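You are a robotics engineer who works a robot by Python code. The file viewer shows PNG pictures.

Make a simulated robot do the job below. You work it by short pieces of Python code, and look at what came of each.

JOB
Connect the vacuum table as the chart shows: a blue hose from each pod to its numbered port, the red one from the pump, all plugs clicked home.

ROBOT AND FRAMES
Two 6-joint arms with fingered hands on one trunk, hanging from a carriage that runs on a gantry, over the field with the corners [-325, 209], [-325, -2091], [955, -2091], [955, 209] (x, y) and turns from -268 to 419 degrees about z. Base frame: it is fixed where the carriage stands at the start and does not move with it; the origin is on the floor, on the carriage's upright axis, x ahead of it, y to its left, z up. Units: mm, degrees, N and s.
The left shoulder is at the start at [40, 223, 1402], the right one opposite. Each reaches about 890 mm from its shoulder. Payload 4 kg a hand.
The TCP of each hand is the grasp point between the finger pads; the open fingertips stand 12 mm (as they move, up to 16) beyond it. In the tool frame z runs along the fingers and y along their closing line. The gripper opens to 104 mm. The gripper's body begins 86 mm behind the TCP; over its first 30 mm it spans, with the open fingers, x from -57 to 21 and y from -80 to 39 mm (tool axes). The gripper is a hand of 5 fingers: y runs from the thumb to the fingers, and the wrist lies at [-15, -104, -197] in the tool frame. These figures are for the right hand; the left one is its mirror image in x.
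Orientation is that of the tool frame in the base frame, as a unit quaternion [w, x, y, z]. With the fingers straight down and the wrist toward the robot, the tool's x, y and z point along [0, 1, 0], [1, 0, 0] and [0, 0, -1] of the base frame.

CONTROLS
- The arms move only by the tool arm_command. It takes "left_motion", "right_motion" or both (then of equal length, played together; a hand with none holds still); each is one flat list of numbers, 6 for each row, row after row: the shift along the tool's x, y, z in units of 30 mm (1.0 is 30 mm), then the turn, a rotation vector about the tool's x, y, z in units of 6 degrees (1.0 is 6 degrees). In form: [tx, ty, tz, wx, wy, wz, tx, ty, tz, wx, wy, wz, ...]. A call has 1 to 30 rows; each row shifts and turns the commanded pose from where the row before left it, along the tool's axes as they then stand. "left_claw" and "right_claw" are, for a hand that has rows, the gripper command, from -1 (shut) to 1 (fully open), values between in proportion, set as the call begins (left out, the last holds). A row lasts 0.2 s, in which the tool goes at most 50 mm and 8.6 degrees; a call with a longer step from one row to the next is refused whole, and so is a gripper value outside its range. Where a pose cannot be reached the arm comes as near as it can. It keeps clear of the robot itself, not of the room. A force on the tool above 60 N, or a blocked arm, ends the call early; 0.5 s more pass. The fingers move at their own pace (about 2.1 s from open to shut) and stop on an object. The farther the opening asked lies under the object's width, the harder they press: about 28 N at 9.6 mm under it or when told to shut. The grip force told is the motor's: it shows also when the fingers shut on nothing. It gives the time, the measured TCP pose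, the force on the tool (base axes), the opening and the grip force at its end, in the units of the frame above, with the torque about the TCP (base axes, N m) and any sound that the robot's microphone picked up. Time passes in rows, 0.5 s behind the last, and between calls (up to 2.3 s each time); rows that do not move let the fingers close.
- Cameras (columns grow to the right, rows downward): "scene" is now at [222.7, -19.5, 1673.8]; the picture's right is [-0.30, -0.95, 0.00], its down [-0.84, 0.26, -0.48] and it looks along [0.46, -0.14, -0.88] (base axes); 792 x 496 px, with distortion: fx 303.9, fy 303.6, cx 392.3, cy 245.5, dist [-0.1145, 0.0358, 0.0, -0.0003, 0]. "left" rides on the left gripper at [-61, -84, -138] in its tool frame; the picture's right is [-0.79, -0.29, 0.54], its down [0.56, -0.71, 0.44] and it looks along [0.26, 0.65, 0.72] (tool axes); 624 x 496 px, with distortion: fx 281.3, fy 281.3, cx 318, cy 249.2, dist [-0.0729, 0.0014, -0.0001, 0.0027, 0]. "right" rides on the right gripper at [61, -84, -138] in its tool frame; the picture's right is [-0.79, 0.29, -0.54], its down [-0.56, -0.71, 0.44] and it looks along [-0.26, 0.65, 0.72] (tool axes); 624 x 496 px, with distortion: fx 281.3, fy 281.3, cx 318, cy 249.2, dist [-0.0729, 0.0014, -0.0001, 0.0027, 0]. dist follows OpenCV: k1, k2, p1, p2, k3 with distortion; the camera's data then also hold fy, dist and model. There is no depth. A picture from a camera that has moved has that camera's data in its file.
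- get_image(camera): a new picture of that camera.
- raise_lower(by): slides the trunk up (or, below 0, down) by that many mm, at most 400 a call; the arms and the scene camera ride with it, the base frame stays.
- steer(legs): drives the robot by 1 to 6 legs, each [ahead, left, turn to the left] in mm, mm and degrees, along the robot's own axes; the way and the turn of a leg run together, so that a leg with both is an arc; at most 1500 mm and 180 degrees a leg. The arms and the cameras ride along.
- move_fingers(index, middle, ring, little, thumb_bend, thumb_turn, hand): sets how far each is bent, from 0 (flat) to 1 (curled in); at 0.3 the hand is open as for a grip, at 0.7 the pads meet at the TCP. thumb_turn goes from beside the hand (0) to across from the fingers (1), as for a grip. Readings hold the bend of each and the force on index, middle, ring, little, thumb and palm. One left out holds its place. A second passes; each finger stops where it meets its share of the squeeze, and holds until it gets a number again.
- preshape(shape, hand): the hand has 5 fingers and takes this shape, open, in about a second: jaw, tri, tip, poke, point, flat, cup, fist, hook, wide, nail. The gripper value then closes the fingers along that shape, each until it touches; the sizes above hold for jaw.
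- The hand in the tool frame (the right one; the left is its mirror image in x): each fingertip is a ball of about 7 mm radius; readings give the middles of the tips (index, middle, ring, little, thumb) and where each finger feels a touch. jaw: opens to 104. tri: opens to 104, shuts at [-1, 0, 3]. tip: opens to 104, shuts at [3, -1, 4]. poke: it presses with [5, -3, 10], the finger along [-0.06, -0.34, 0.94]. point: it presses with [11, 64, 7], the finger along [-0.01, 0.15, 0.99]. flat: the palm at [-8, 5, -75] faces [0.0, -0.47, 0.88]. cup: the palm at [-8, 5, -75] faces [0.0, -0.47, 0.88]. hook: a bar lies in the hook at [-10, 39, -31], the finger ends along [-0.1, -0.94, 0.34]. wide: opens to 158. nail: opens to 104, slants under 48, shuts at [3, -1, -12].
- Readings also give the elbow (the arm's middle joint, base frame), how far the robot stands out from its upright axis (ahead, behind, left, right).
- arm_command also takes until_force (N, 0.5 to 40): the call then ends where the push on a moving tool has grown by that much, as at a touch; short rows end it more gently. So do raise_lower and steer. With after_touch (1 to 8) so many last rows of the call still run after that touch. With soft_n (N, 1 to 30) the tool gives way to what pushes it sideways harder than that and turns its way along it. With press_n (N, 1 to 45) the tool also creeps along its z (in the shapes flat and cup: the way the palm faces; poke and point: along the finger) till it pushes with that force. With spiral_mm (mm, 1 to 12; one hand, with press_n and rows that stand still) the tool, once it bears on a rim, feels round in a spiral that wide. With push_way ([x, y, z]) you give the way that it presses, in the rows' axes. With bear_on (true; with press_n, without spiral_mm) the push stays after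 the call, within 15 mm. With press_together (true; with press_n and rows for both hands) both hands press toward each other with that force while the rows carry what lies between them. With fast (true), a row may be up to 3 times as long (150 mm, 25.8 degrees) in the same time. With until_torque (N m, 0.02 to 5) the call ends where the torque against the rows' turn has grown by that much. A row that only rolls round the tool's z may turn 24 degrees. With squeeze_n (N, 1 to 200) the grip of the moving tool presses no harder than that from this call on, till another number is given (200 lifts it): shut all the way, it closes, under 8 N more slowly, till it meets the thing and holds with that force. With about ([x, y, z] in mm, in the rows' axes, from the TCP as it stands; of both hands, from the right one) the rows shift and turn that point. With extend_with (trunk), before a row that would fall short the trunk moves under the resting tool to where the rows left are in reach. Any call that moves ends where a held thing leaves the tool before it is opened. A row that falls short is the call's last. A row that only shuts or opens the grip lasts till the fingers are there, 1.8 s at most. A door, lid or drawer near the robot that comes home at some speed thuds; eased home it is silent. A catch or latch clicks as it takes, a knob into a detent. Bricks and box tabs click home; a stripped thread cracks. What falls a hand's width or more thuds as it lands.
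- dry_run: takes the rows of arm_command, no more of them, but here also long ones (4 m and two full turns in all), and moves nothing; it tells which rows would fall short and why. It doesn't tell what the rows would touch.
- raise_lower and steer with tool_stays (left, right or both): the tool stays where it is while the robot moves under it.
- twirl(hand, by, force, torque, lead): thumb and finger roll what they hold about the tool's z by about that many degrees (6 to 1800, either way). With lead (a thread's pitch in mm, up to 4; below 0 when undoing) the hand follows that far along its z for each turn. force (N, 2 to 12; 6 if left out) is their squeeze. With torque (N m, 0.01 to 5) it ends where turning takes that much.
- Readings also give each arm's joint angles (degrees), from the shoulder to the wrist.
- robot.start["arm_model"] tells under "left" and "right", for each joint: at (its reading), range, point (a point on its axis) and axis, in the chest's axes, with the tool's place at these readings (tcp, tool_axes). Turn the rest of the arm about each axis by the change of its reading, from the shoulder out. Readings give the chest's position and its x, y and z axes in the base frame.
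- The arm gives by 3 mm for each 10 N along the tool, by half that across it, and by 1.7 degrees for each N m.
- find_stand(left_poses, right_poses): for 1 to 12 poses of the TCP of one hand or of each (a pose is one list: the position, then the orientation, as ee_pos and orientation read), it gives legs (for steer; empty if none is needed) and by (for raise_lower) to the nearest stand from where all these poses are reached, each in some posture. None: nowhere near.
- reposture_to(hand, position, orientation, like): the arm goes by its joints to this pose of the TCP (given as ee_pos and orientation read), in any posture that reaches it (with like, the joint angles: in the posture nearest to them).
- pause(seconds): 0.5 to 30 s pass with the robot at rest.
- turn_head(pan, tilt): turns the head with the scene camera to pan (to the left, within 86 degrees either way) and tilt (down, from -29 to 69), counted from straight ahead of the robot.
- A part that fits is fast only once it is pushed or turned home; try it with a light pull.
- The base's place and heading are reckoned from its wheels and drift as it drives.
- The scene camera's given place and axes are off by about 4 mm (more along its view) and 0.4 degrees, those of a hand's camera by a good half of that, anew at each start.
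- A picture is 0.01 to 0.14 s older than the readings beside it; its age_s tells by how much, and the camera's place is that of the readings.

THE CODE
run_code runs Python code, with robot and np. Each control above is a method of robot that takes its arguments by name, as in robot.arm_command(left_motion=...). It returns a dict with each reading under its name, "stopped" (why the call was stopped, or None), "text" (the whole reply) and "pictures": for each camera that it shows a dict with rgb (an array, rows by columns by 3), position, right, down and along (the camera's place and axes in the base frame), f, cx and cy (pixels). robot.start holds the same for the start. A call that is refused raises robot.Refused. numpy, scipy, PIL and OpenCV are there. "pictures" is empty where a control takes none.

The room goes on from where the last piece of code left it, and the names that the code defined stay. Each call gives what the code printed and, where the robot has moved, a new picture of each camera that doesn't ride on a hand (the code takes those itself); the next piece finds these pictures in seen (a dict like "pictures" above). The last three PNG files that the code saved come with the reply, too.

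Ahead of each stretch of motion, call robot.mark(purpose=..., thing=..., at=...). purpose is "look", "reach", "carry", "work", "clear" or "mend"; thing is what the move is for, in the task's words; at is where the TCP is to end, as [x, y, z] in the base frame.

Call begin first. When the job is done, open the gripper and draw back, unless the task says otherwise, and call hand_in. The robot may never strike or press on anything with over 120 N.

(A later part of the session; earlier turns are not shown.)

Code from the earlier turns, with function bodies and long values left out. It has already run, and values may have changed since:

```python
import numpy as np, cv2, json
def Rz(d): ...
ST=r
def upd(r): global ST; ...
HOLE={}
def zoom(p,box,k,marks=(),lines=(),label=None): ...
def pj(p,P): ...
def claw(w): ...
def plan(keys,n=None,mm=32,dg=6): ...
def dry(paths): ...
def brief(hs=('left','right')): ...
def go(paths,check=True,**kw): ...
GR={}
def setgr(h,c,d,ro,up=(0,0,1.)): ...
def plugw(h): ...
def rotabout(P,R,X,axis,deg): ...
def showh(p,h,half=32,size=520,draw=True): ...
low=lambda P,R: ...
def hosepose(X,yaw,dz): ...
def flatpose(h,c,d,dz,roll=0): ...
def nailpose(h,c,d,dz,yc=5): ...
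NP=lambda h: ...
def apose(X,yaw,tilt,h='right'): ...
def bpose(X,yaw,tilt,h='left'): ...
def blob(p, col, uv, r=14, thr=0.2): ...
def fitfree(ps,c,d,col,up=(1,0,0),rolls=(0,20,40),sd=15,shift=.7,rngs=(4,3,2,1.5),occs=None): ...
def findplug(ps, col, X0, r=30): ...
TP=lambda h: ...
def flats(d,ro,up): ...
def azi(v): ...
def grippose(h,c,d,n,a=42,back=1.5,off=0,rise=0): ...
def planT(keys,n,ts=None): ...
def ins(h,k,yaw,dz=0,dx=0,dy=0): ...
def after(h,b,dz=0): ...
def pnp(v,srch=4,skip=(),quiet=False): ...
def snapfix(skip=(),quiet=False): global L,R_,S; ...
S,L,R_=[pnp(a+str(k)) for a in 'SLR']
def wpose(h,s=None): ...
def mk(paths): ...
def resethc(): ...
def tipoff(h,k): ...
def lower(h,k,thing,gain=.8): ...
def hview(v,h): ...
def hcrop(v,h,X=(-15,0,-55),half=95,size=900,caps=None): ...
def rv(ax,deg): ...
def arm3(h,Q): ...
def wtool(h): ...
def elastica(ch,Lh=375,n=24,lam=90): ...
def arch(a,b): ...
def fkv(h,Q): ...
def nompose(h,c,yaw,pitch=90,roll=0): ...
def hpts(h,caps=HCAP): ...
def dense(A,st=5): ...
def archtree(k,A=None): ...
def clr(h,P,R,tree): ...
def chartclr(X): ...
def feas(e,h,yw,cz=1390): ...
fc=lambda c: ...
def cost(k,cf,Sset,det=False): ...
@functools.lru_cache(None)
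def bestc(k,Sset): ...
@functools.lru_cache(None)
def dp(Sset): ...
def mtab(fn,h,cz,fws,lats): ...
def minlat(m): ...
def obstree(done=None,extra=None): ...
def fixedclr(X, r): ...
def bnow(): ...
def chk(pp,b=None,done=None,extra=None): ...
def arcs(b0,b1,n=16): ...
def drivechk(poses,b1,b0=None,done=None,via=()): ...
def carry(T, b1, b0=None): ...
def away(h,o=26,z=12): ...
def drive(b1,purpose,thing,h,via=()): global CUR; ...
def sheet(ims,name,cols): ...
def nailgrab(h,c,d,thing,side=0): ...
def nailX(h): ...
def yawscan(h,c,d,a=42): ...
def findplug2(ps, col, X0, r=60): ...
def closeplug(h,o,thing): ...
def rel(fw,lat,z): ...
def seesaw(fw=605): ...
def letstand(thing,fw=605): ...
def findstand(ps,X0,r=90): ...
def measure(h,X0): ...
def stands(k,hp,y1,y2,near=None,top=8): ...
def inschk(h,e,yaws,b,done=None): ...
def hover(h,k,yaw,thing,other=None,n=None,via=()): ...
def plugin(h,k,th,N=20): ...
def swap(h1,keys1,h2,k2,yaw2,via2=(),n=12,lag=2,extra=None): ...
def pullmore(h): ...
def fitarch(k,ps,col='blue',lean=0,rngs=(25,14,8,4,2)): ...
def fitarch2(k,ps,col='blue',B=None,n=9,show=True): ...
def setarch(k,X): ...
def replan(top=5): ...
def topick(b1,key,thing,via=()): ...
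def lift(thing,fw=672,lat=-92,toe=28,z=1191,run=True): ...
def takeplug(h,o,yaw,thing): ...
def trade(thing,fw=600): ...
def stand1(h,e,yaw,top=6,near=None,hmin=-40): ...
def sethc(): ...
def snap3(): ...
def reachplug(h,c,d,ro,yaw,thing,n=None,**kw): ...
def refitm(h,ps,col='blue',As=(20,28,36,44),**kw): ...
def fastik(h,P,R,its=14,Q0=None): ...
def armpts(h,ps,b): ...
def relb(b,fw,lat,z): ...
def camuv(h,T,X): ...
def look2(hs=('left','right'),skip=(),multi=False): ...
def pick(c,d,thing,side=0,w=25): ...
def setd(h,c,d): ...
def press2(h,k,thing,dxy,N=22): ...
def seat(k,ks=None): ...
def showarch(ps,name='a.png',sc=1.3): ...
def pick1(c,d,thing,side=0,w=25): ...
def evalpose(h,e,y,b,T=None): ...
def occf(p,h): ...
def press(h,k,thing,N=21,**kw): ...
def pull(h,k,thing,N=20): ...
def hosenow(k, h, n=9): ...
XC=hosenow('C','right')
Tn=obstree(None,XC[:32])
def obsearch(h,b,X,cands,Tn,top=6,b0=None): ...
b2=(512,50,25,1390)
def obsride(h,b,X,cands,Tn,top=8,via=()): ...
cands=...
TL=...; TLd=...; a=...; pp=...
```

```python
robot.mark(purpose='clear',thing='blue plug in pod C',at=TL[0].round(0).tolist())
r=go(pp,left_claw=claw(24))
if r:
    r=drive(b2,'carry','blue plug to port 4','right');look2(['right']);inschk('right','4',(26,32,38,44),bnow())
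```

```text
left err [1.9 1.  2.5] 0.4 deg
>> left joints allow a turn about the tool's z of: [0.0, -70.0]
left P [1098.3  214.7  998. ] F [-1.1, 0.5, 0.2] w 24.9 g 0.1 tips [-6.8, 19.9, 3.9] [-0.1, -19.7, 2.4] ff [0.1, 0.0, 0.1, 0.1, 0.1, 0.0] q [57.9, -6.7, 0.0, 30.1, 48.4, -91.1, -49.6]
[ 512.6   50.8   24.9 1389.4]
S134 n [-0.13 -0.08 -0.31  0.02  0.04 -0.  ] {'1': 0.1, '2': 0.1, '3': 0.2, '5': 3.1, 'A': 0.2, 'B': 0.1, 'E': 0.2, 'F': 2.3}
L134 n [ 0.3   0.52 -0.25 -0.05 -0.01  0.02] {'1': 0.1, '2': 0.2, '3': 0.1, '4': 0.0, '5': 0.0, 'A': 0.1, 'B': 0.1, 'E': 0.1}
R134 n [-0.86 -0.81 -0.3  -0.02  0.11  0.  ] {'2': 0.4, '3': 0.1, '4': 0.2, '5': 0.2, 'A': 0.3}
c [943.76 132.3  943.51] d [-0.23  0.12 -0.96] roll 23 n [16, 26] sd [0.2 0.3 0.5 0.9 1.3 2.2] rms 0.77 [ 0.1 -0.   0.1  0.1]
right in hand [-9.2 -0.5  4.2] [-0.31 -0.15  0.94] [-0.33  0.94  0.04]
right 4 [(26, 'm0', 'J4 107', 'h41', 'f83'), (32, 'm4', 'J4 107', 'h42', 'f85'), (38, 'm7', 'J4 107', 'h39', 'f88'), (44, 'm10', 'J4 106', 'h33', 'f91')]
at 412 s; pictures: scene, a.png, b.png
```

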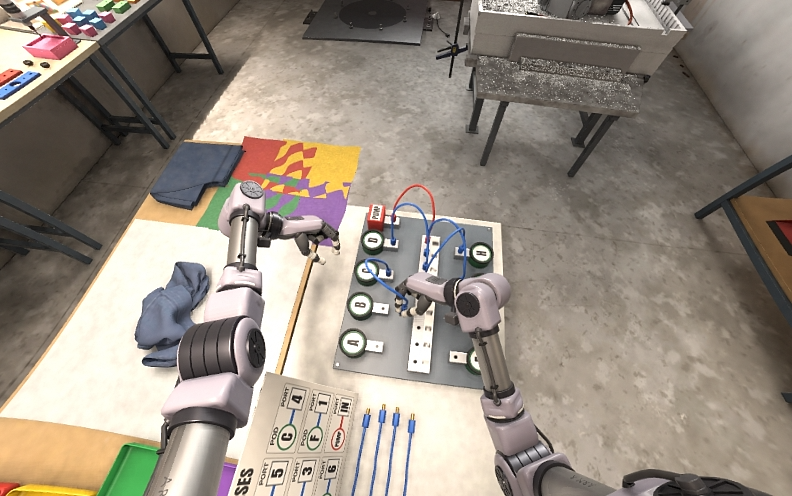

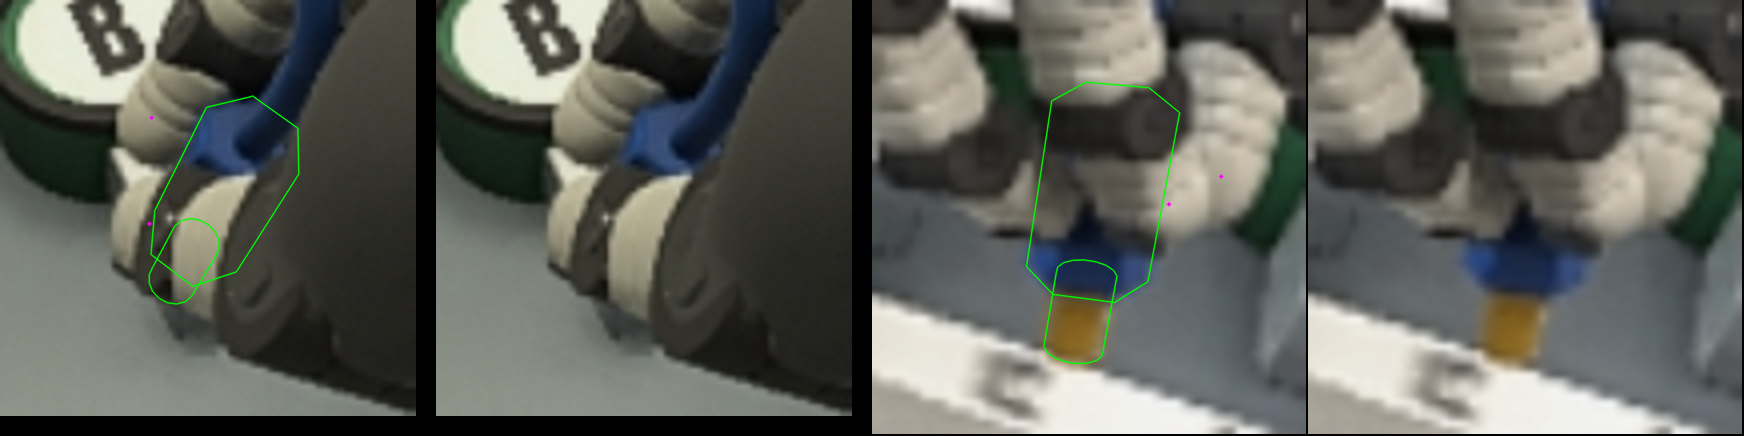

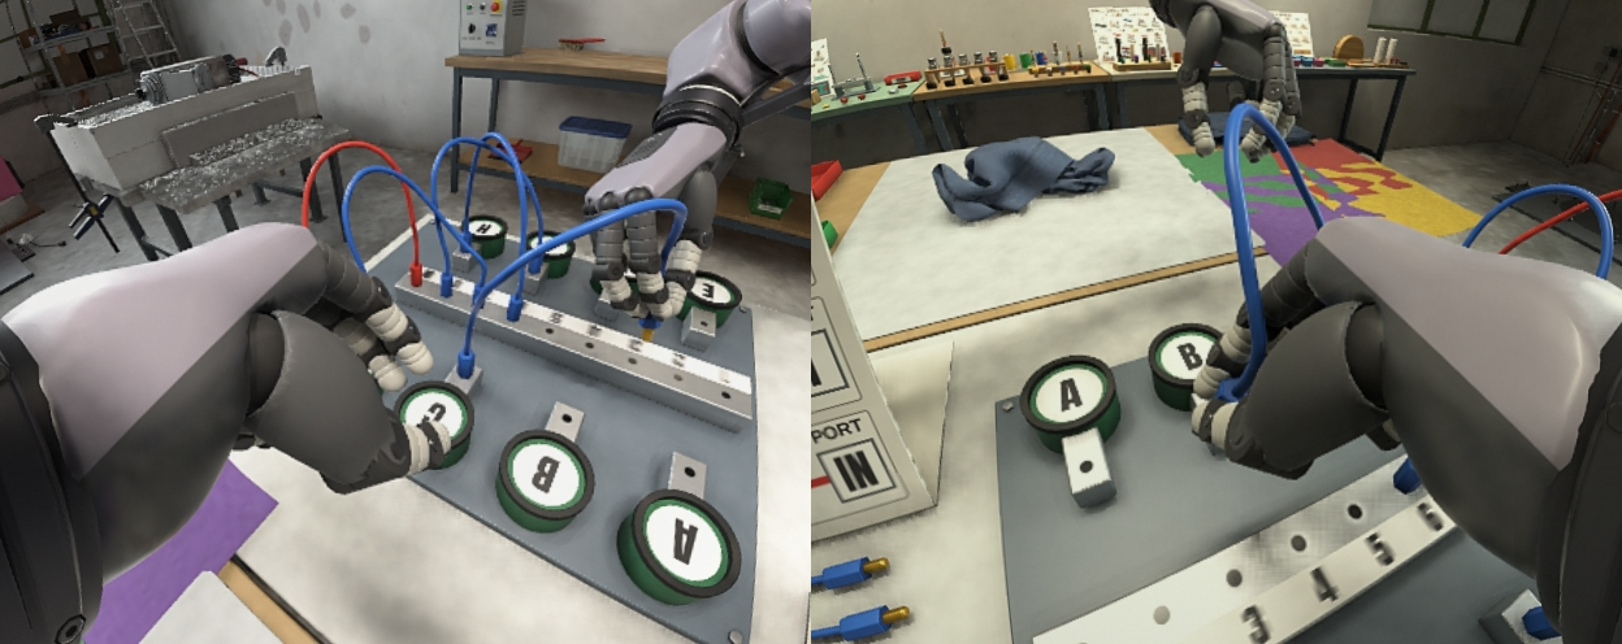

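```python
hover('right','4',31,'blue plug to port 4');
```

```text
right marg [8, 7, 6, 4, 3] J4min 112 J6 -78 -57
   hoses [50, 45, 43, 46, 44] 
   fixed [109, 104, 103, 105, 99]
right err [-1.3  0.7 -0.7] 0.4 deg
>> right joints allow a turn about the tool's z of: [10.0, -120.0]
right P [969.6  90.8 886.4] F [-0.1, -0.5, 0.0] w 6.3 g 19.2 tips [5.8, 2.9, 2.6] [0.0, -10.4, 1.8] ff [3.4, 18.5, 0.0, 0.0, 17.7, 0.0] q [-12.1, -7.1, 0.0, 112.6, 18.1, -57.8, -9.1]
S135 n [ 0.2   0.18  0.82 -0.01  0.01  0.06] {'1': 0.1, '2': 0.2, '3': 0.1, 'A': 0.1, 'B': 0.1, 'F': 3.7}
L135 n [ 0.27  0.5  -0.33 -0.08 -0.    0.  ] {'1': 0.1, '2': 0.2, '3': 0.1, '5': 0.0, 'A': 0.1, 'B': 0.0, 'E': 0.1}
R135 n [-1.12 -0.93  1.85 -0.    0.1  -0.19] {'3': 1.1, 'A': 0.1, 'B': 0.4, 'F': 0.2}
c [973.91  83.66 879.24] d [-0.    0.03 -1.  ] roll 12 n [12, 22] sd [0.4 0.2 0.4 1.  0.6 3.1] rms 0.65 [ 0.1 -0.   0.1  0.2]
right in hand [-10.   -1.4   4.2] [-0.28 -0.14  0.95] [-0.5   0.86 -0.03]
tip (array([-1.4,  0.5, 11. ]), array([-0.  ,  0.03, -1.  ]))
at 414 s; pictures: scene, a.png, b.png
```

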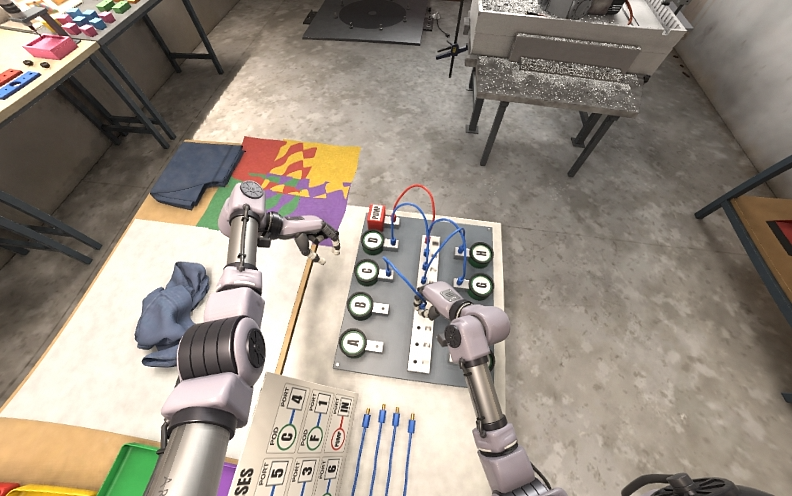

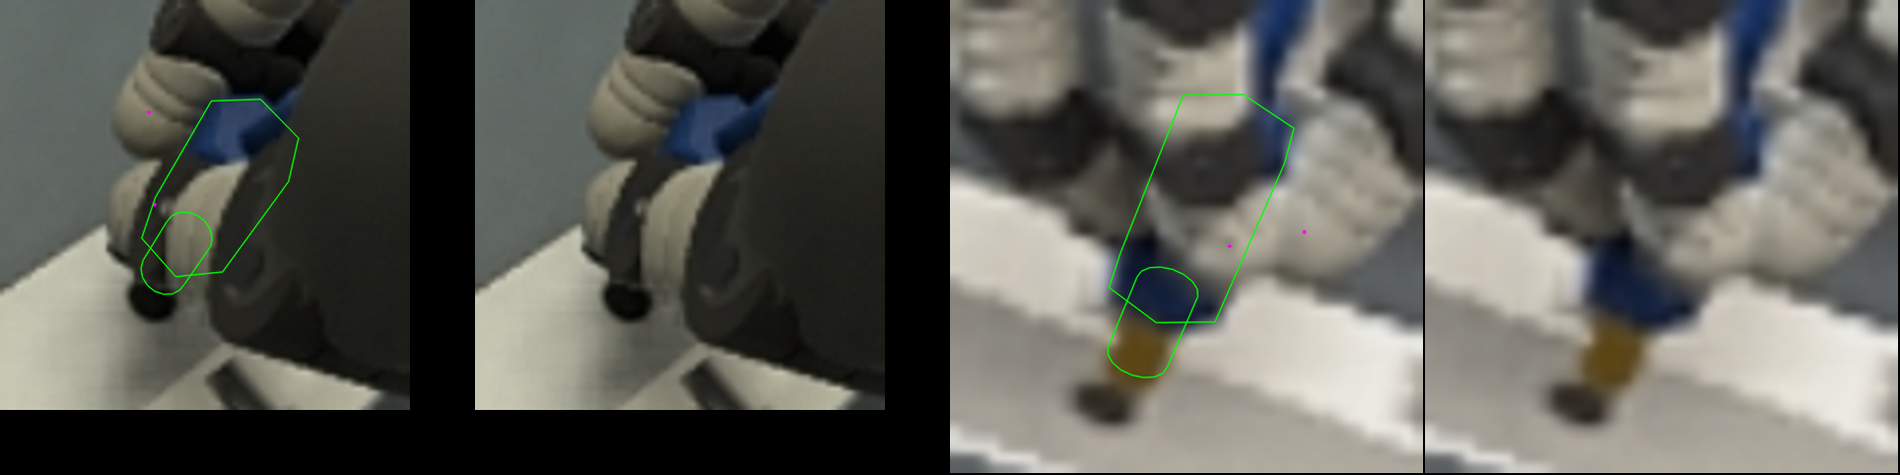

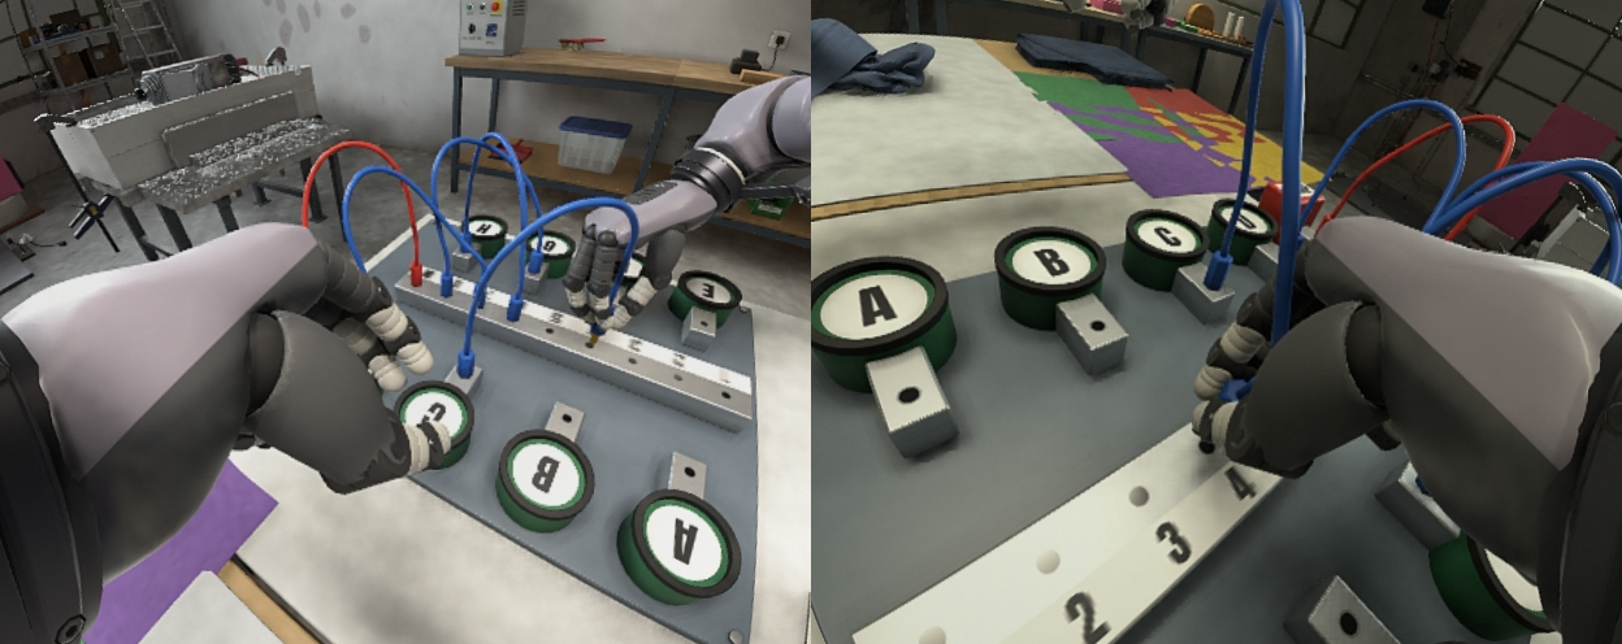

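```python
th='the blue plug in port 4'
z=lower('right','4',th);print(z,ST['right_fingertips'],ST.get('right_touch'))
seat('4')
```

```text
STOPPED: stopped in row 6 (right hand): the force on the tool changed by as much as was asked; the commanded pose now lies on the row's line, as far along as the tool got
right err [ 0.4  1.2 15.6] 0.1 deg
>> right joints allow a turn about the tool's z of: [0.0, -120.0]
>> stopped in row 6 (right hand): the force on the tool changed by as much as was asked; the commanded pose now lies on the row's line, as far along as the tool got
right P [971.7  92.4 875.9] F [-0.1, -1.8, 1.4] w 5.2 g 28.1 tips [4.5, 0.3, 1.8] [0.1, -10.6, 1.0] ff [3.5, 25.1, 0.0, 0.1, 24.9, 0.0] q [-11.5, -7.8, 0.0, 110.5, 16.6, -56.7, -9.9]
tip (array([0.4, 1.3, 0.6]), array([-0.  ,  0.01, -1.  ]))
0.6 [[4.5, 0.3, 1.8], [-10.1, 10.6, 2.7], [-27.5, -4.3, -66.0], [-43.5, -6.0, -70.8], [0.1, -10.6, 1.0]] [[2.0, 2.9, -3.9], [-7.5, 6.8, 3.1], None, None, [-2.1, -6.1, 2.2]]
at 416 s; pictures: scene, a.png
```

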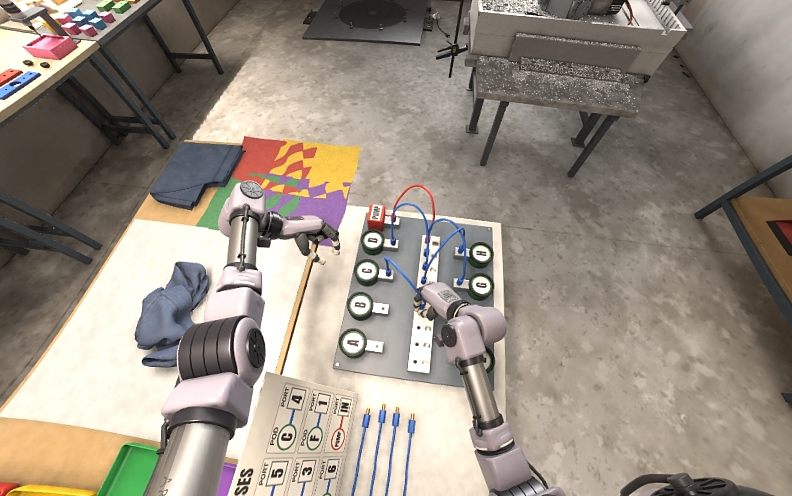

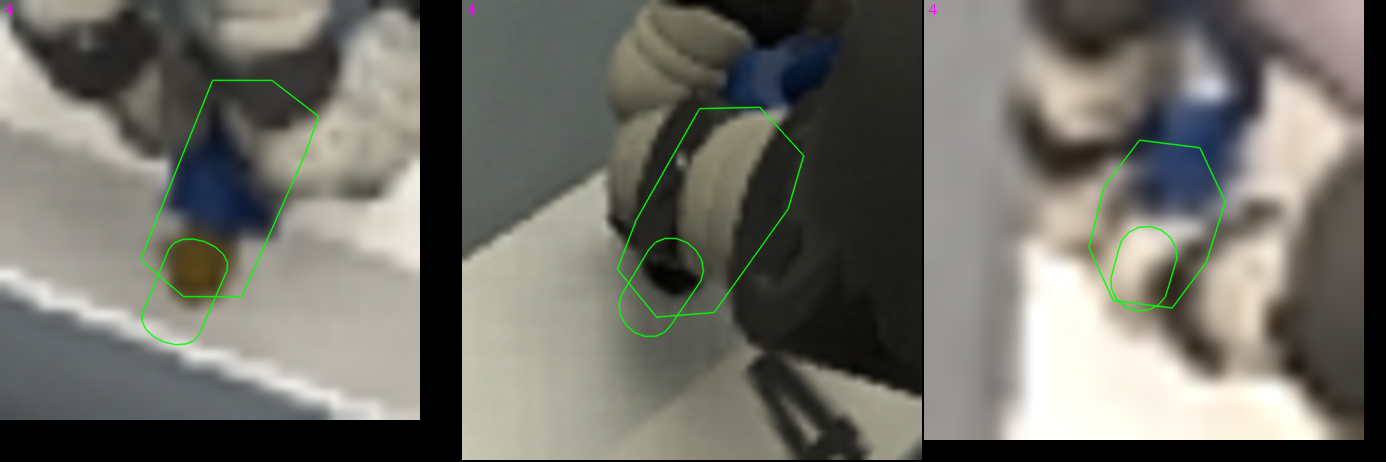

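```python
look2(['right'],skip=('4',));print(tipoff('right','4'))
circ=lambda k,r=4.6:HOLE[k]+np.c_[np.cos(np.linspace(0,6.283,25)),np.sin(np.linspace(0,6.283,25)),np.zeros(25)]*r
def holeview(k,p,half=22,size=520):
    uv=pj(p,HOLE[k]+[0,0,6])[0];r=int(half*p['f']/((HOLE[k]-p['position'])@p['R'][:,2]));return zoom(p,(uv[0]-r,uv[1]-r,uv[0]+r,uv[1]+r),max(2,int(size/2/r)),lines=[pj(p,circ(k))])
sheet([holeview('4',L),holeview('3',L),holeview('4',R_)],'b.png',3);print(L['position'],R_['position'])
```

```text
S137 n [ 0.   -0.07 -0.17 -0.    0.07  0.14] {'1': 0.2, '2': 0.2, '3': 0.1, 'A': 0.1, 'B': 0.1, 'F': 3.5}
L137 n [ 0.26  0.32  0.25 -0.12  0.04  0.03] {'1': 0.1, '2': 0.4, '3': 0.2, '5': 0.2, 'A': 0.2, 'B': 0.1, 'E': 0.1, 'F': 5.5}
R137 n [-0.6  -2.   -1.23 -0.04  0.06 -0.07] {'3': 0.6, 'A': 0.1, 'B': 0.4, 'F': 0.2}
c [976.24  84.29 867.3 ] d [-0.06  0.09 -0.99] roll 1 n [10, 21] sd [0.5 0.3 0.7 1.8 1.2 3.6] rms 0.68 [0.1 0.  0.  0.1]
right in hand [-10.8  -1.    5.4] [-0.19 -0.14  0.97] [-0.52  0.85  0.03]
(array([-0.6,  2.7, -0.7]), array([-0.06,  0.09, -0.99]))
[ 982.24  408.61 1136.54] [ 874.97   50.42 1008.79]
at 416 s; pictures: a.png, b.png
```

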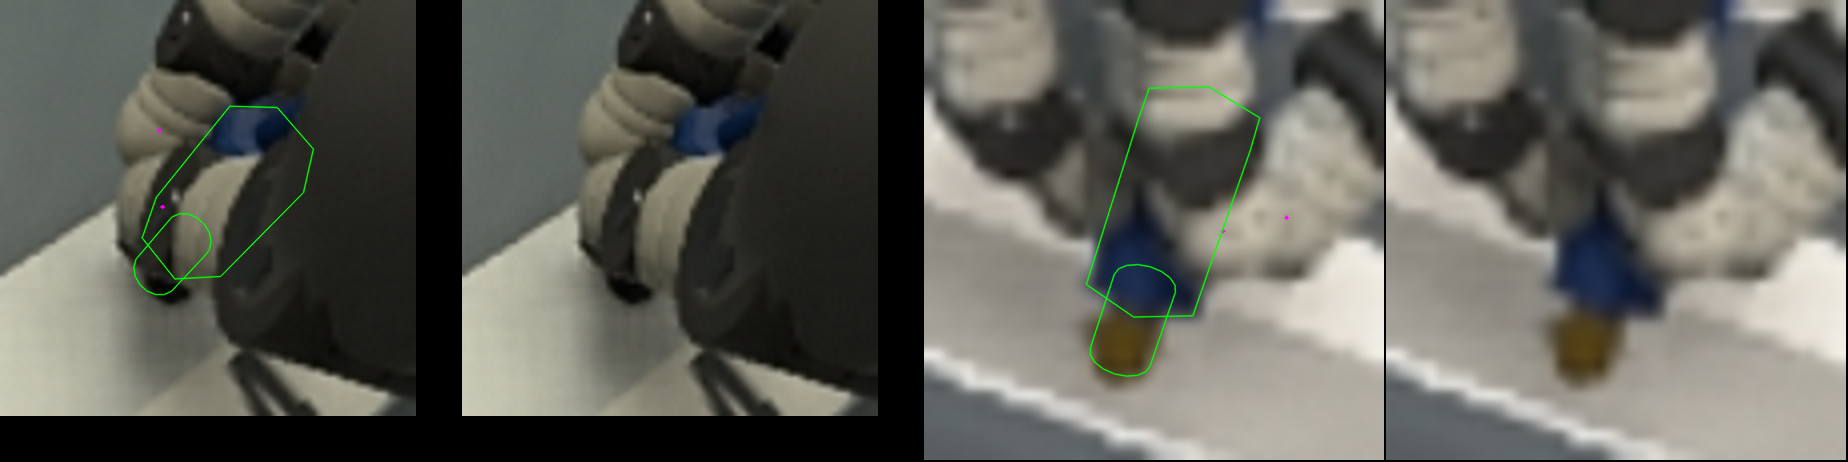

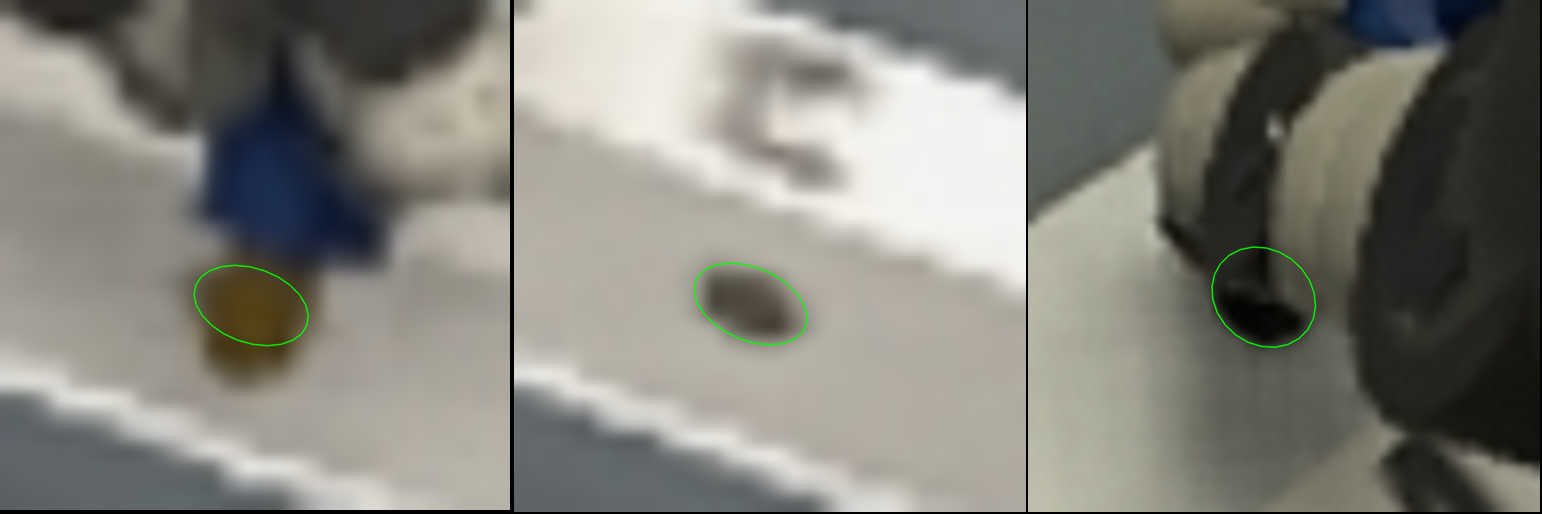

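```python
h='right';k='4'
c_,d_,u_=plugw(h);tip=HOLE[k]+[-1.1,4.4,0.];top=c_-d_*14.2;d2=(tip-top)/np.linalg.norm(tip-top);c2=tip-d2*27.8
setgr(h,c2,d2,0,u_);print(tipoff(h,k))
P,R=wpose(h);ax=np.cross(d2,[0,0,-1]);ang=np.degrees(np.arccos(-d2[2]))
for gain,dy in((.6,0),(.6,6),(.8,8)):
    P1,R1=rotabout(P,R,tip,ax,ang*gain);P1,R1=rotabout(P1,R1,tip,np.array([0,0,1.]),dy);P1=P1+np.r_[(HOLE[k]-tip)[:2],0]
    ps=[(P1+[0,0,2.],R1)]+[(P1+[0,0,-z],R1) for z in(0,3,6,9,12,15)];chk({h:ps})
```

```text
right in hand [-10.1  -0.7   5. ] [-0.15 -0.13  0.98] [-0.52  0.85  0.04]
(array([-1.1,  4.4,  0. ]), array([-0.07,  0.13, -0.99]))
right marg [-1, -1, -1, -1, 0, 0, 0] J4min 108 J6 -57 -54
   hoses [45, 45, 44, 44, 44, 44, 44] 
   fixed [100, 99, 97, 95, 94, 92, 90]
right marg [2, 2, 2, 2, 3, 3, 3] J4min 108 J6 -60 -57
   hoses [42, 42, 41, 41, 41, 40, 40] 
   fixed [102, 101, 99, 98, 96, 94, 93]
right marg [2, 2, 2, 2, 2, 2, 2] J4min 108 J6 -61 -58
   hoses [41, 41, 41, 40, 40, 39, 39] 
   fixed [104, 103, 102, 100, 99, 97, 96]
at 416 s; pictures: none, as the robot has not moved
```

```python
P1,R1=rotabout(P,R,tip,ax,ang*.7);P1,R1=rotabout(P1,R1,tip,np.array([0,0,1.]),7);P1=P1+np.r_[(HOLE[k]-tip)[:2],0]
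Pm,Rm=rotabout(P,R,tip,ax,ang*.3);Pm,Rm=rotabout(Pm,Rm,tip,np.array([0,0,1.]),3.5)
ps=[(Pm+[0,-1,3.],Rm),(P1+[0,0,3.],R1)]+[(P1+[0,0,-z],R1) for z in(0,3,6,9,12,15)]
robot.mark(purpose='mend',thing=th,at=ps[-1][0].round(0).tolist())
r=go({h:ps},until_force=6);print(tipoff(h,k),ST['right_fingertips'],ST.get('right_touch'))
resethc();snapfix(skip=(k,),quiet=True);sethc();sheet([holeview('4',L,30),holeview('4',R_,30)],'a.png',2)
```

```text
STOPPED: stopped in row 6 (right hand): the force on the tool changed by as much as was asked; the commanded pose now lies on the row's line, as far along as the tool got
right err [ 1.8 -1.5 17.1] 0.4 deg
>> right joints allow a turn about the tool's z of: [0.0, -110.0]
>> stopped in row 6 (right hand): the force on the tool changed by as much as was asked; the commanded pose now lies on the row's line, as far along as the tool got
right P [971.9  88.3 877.2] F [-0.5, -0.2, 1.5] w 6.2 g 27.0 tips [5.3, 0.2, 0.8] [0.1, -10.6, 1.0] ff [0.0, 24.5, 0.0, 0.0, 25.2, 0.1] q [-10.3, -8.2, 0.0, 110.5, 16.0, -60.4, -18.3]
(array([ 1.7, -1.6,  2.1]), array([-0.03,  0.03, -1.  ])) [[5.3, 0.2, 0.8], [-10.1, 10.6, 2.7], [-27.5, -4.3, -66.0], [-43.5, -6.0, -70.8], [0.1, -10.6, 1.0]] [None, [-7.6, 8.3, 2.3], None, None, [-2.4, -5.6, 2.8]]
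at 418 s; pictures: scene, a.png
```

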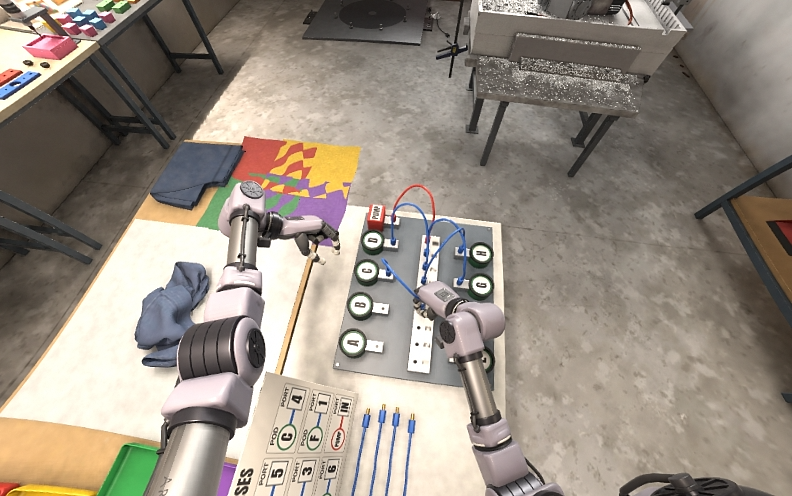

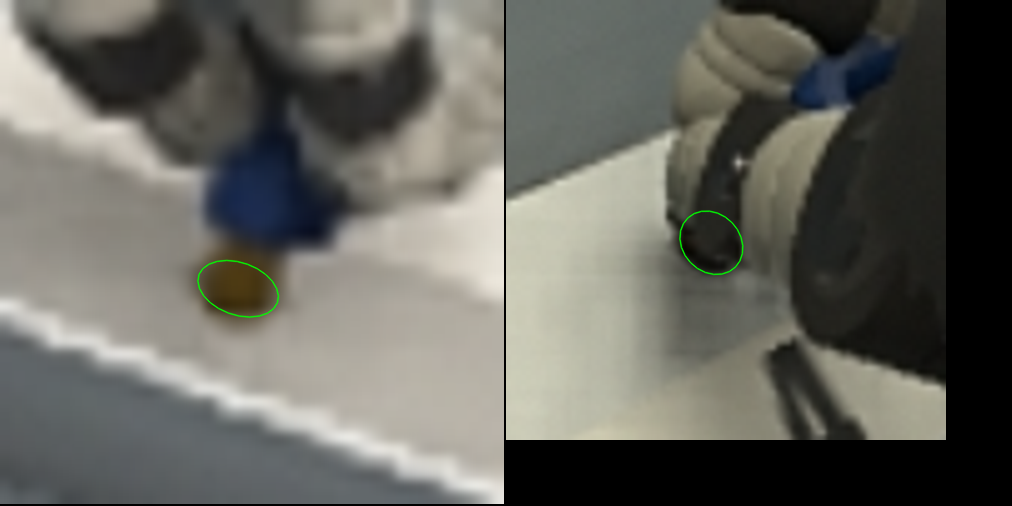

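```python
g0=dict(GR[h]);look2(['right'],skip=('4',));print(tipoff('right','4'))
sheet([holeview('4',L,20,600),showh(L,h,size=600,half=28),showh(R_,h,size=600,half=28),showh(S,h,size=600,half=28)],'b.png',2)
```

```text
S139 n [ 0.04  0.01  0.08  0.01  0.   -0.03] {'1': 0.1, '2': 0.1, '3': 0.0, 'A': 0.1, 'B': 0.0}
L139 n [ 0.33  0.53 -0.33 -0.08 -0.01  0.01] {'1': 0.1, '2': 0.2, '3': 0.1, '5': 0.0, 'A': 0.1, 'B': 0.1, 'E': 0.1}
R139 n [-0.5  -1.09 -0.24  0.03  0.05  0.07] {'3': 0.2, 'A': 0.2, 'B': 0.4}
c [975.38  81.98 867.06] d [ 0.    0.08 -1.  ] roll 5 n [9, 21] sd [0.4 0.3 0.6 1.6 1.1 2.9] rms 0.60 [0.  0.  0.1 0.1]
right in hand [-10.2  -2.1   5.2] [-0.14 -0.09  0.99] [-0.59  0.81 -0.01]
(array([ 0.1,  0.1, -1.1]), array([ 0.  ,  0.08, -1.  ]))
at 418 s; pictures: a.png, b.png
```

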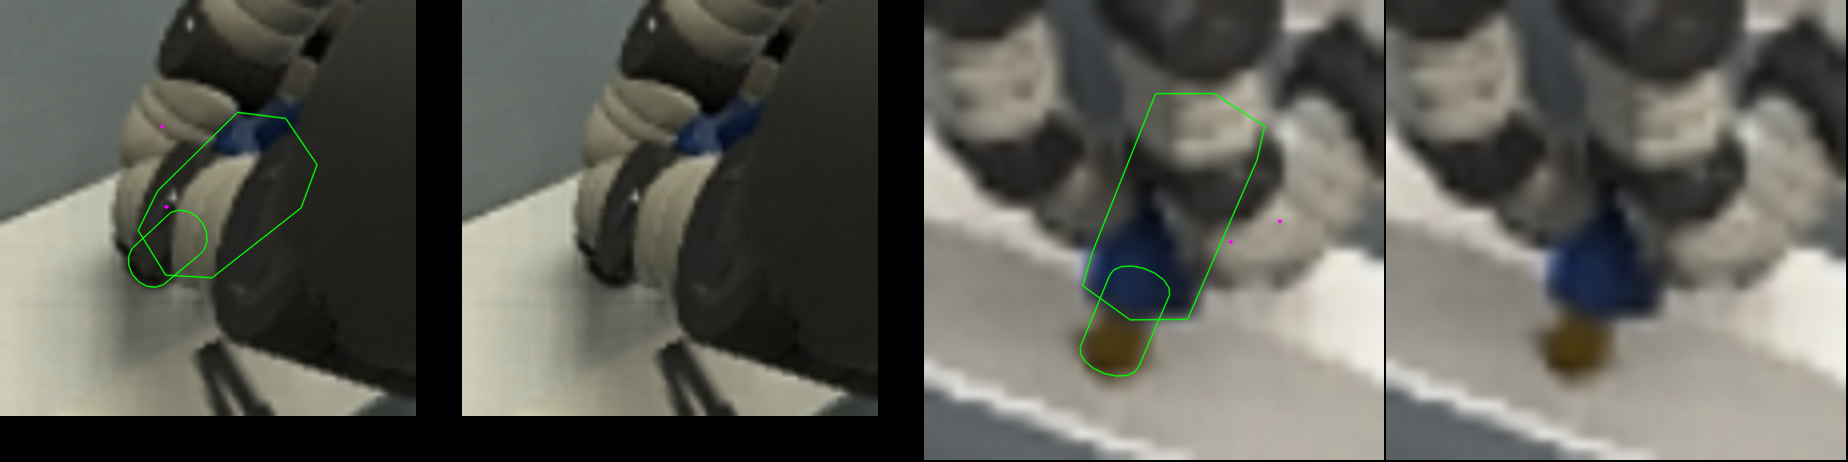

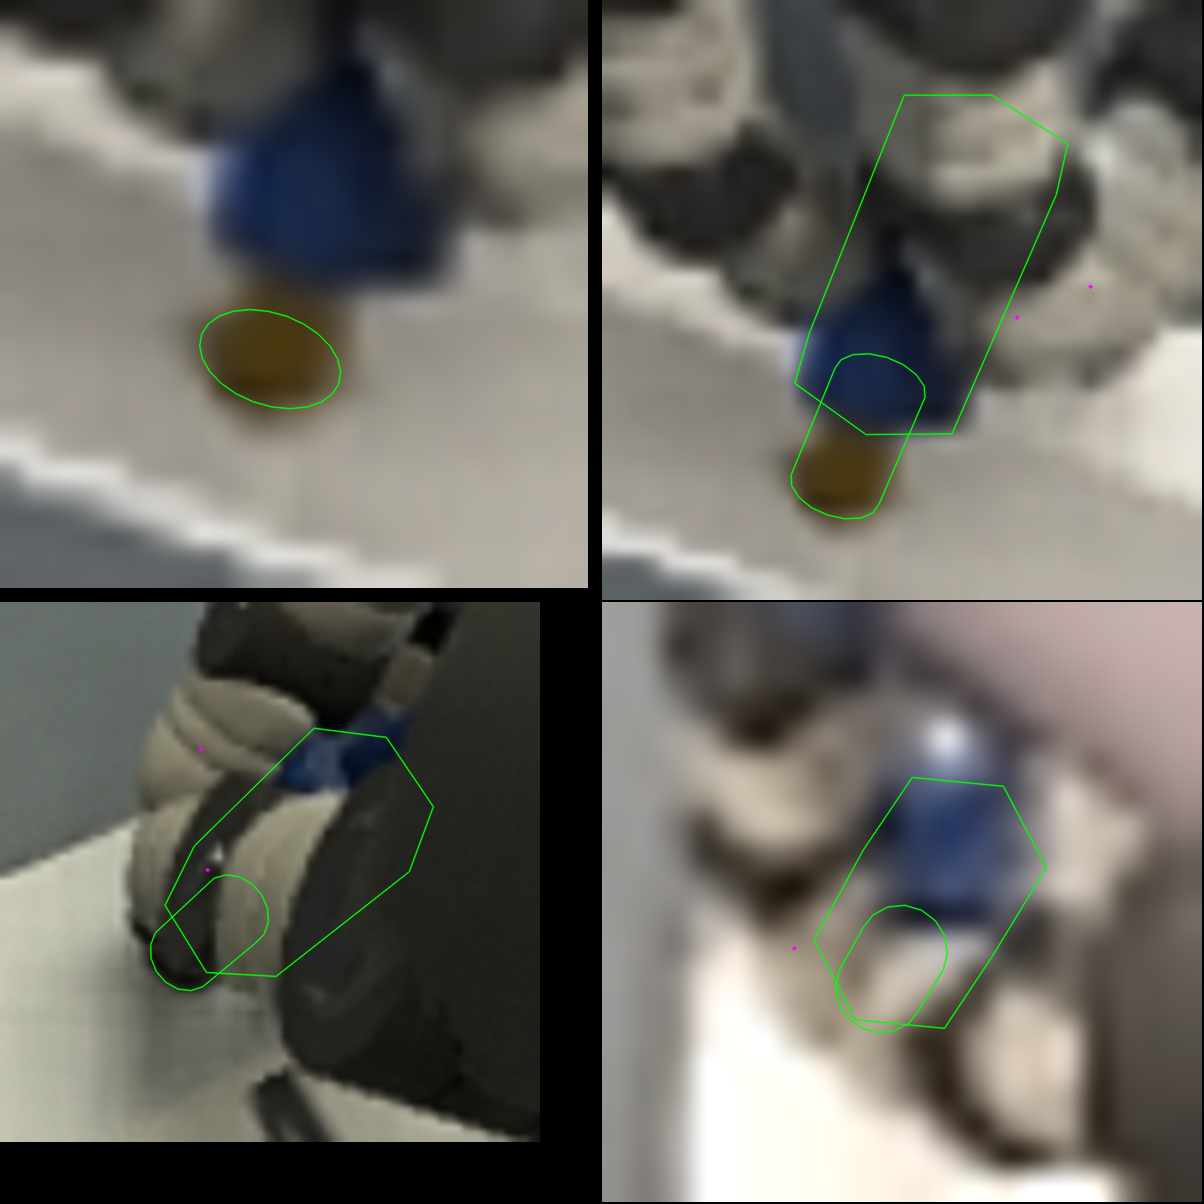

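```python
P,R=wpose(h);w=(R.T@np.array([0,0,-1.])).tolist();sh=R.T@np.array([0,-1.5,0.])/30/2
robot.mark(purpose='work',thing='push '+th,at=(P+[0,-1.5,-9]).round(0).tolist())
r=upd(robot.arm_command(right_motion=[float(x) for x in list(np.r_[sh,0,0,0])*2+[0.]*18],press_n=3,push_way=w));brief([h]);print(tipoff(h,k),ST.get('right_touch'))
resethc();snapfix(skip=(k,),quiet=True);sethc();sheet([holeview('4',L,30),holeview('4',R_,30)],'a.png',2)
```

```text
right P [968.3  88.5 872.2] F [0.4, 0.2, 2.3] w 4.4 g 28.1 tips [5.2, -3.0, 0.1] [0.0, -10.2, 2.3] ff [0.1, 20.9, 0.0, 0.0, 27.5, 0.0] q [-10.5, -8.0, 0.0, 110.7, 16.2, -60.3, -18.2]
(array([-2.2, -0.9, -3.3]), array([ 0.  ,  0.08, -1.  ])) [None, [-7.4, 6.8, 2.8], None, None, [0.0, -5.8, 2.6]]
at 420 s; pictures: scene, a.png
```

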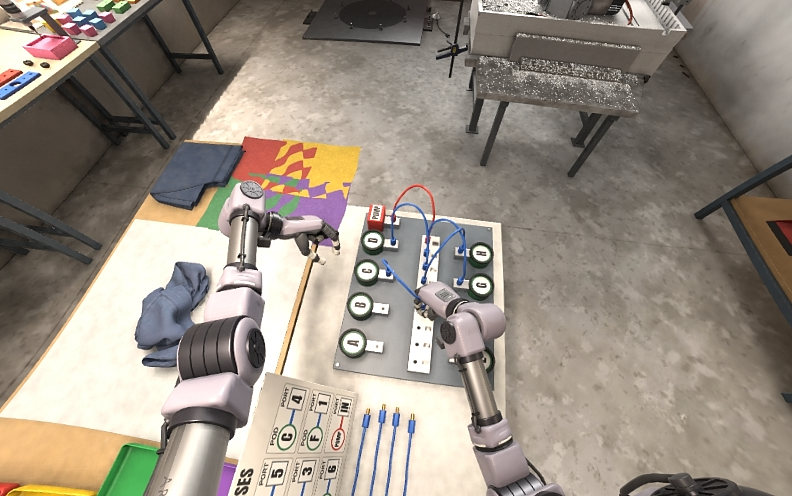

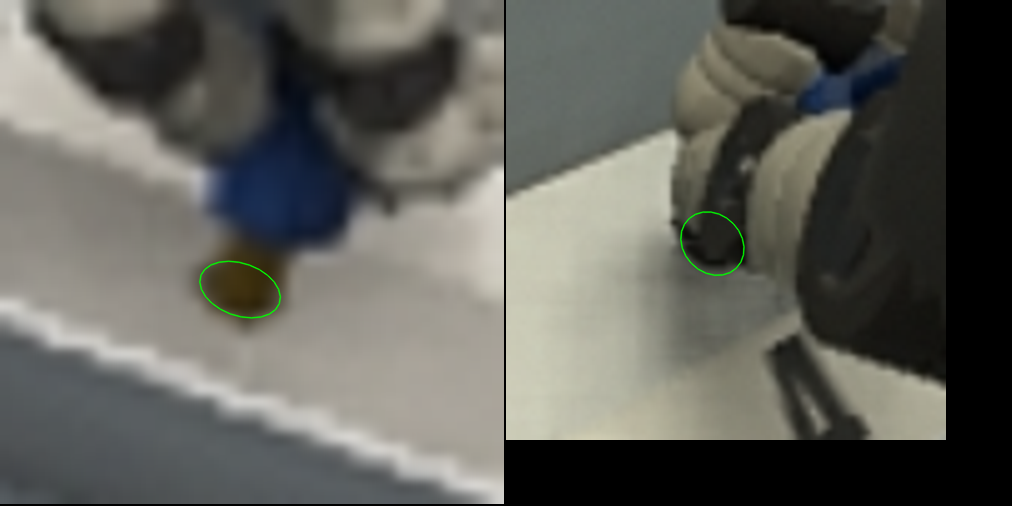

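```python
print(ST['right_ee_pos'],ST['right_fingertips'],ST['right_touch'])
look2(['right'],skip=('4',));print(tipoff('right','4'))
sheet([holeview('4',L,20,600),showh(L,h,size=600,half=28),showh(R_,h,size=600,half=28),showh(S,h,size=600,half=28,draw=False)],'b.png',2)
```

```text
[969.6, 87.3, 873.7] [[5.2, -3.0, 0.1], [-10.1, 10.6, 2.7], [-27.5, -4.3, -66.0], [-43.5, -6.0, -70.8], [0.0, -10.2, 2.3]] [None, [-7.4, 6.8, 2.8], None, None, [0.0, -5.8, 2.6]]
S141 n [ 0.04  0.01  0.06  0.01  0.   -0.03] {'1': 0.1, '2': 0.0, '3': 0.0, 'A': 0.1, 'B': 0.0}
L141 n [ 0.35  0.51 -0.25 -0.08 -0.01  0.01] {'1': 0.0, '2': 0.3, '3': 0.1, '5': 0.0, 'A': 0.1, 'B': 0.1, 'E': 0.1}
R141 n [-0.25 -1.65  1.13  0.13 -0.31 -0.22] {'3': 1.5, 'A': 0.3, 'B': 0.8, 'F': 2.4}
c [975.15  80.27 866.92] d [ 0.01  0.13 -0.99] roll -0 n [10, 22] sd [0.4 0.3 0.7 1.9 1.  2.8] rms 0.54 [ 0.1 -0.   0.1  0.2]
right in hand [-10.3  -3.2   4.7] [-0.1  -0.05  0.99] [-0.59  0.81 -0.02]
(array([ 0.1, -0.1, -1. ]), array([ 0.01,  0.13, -0.99]))
at 420 s; pictures: a.png, b.png
```

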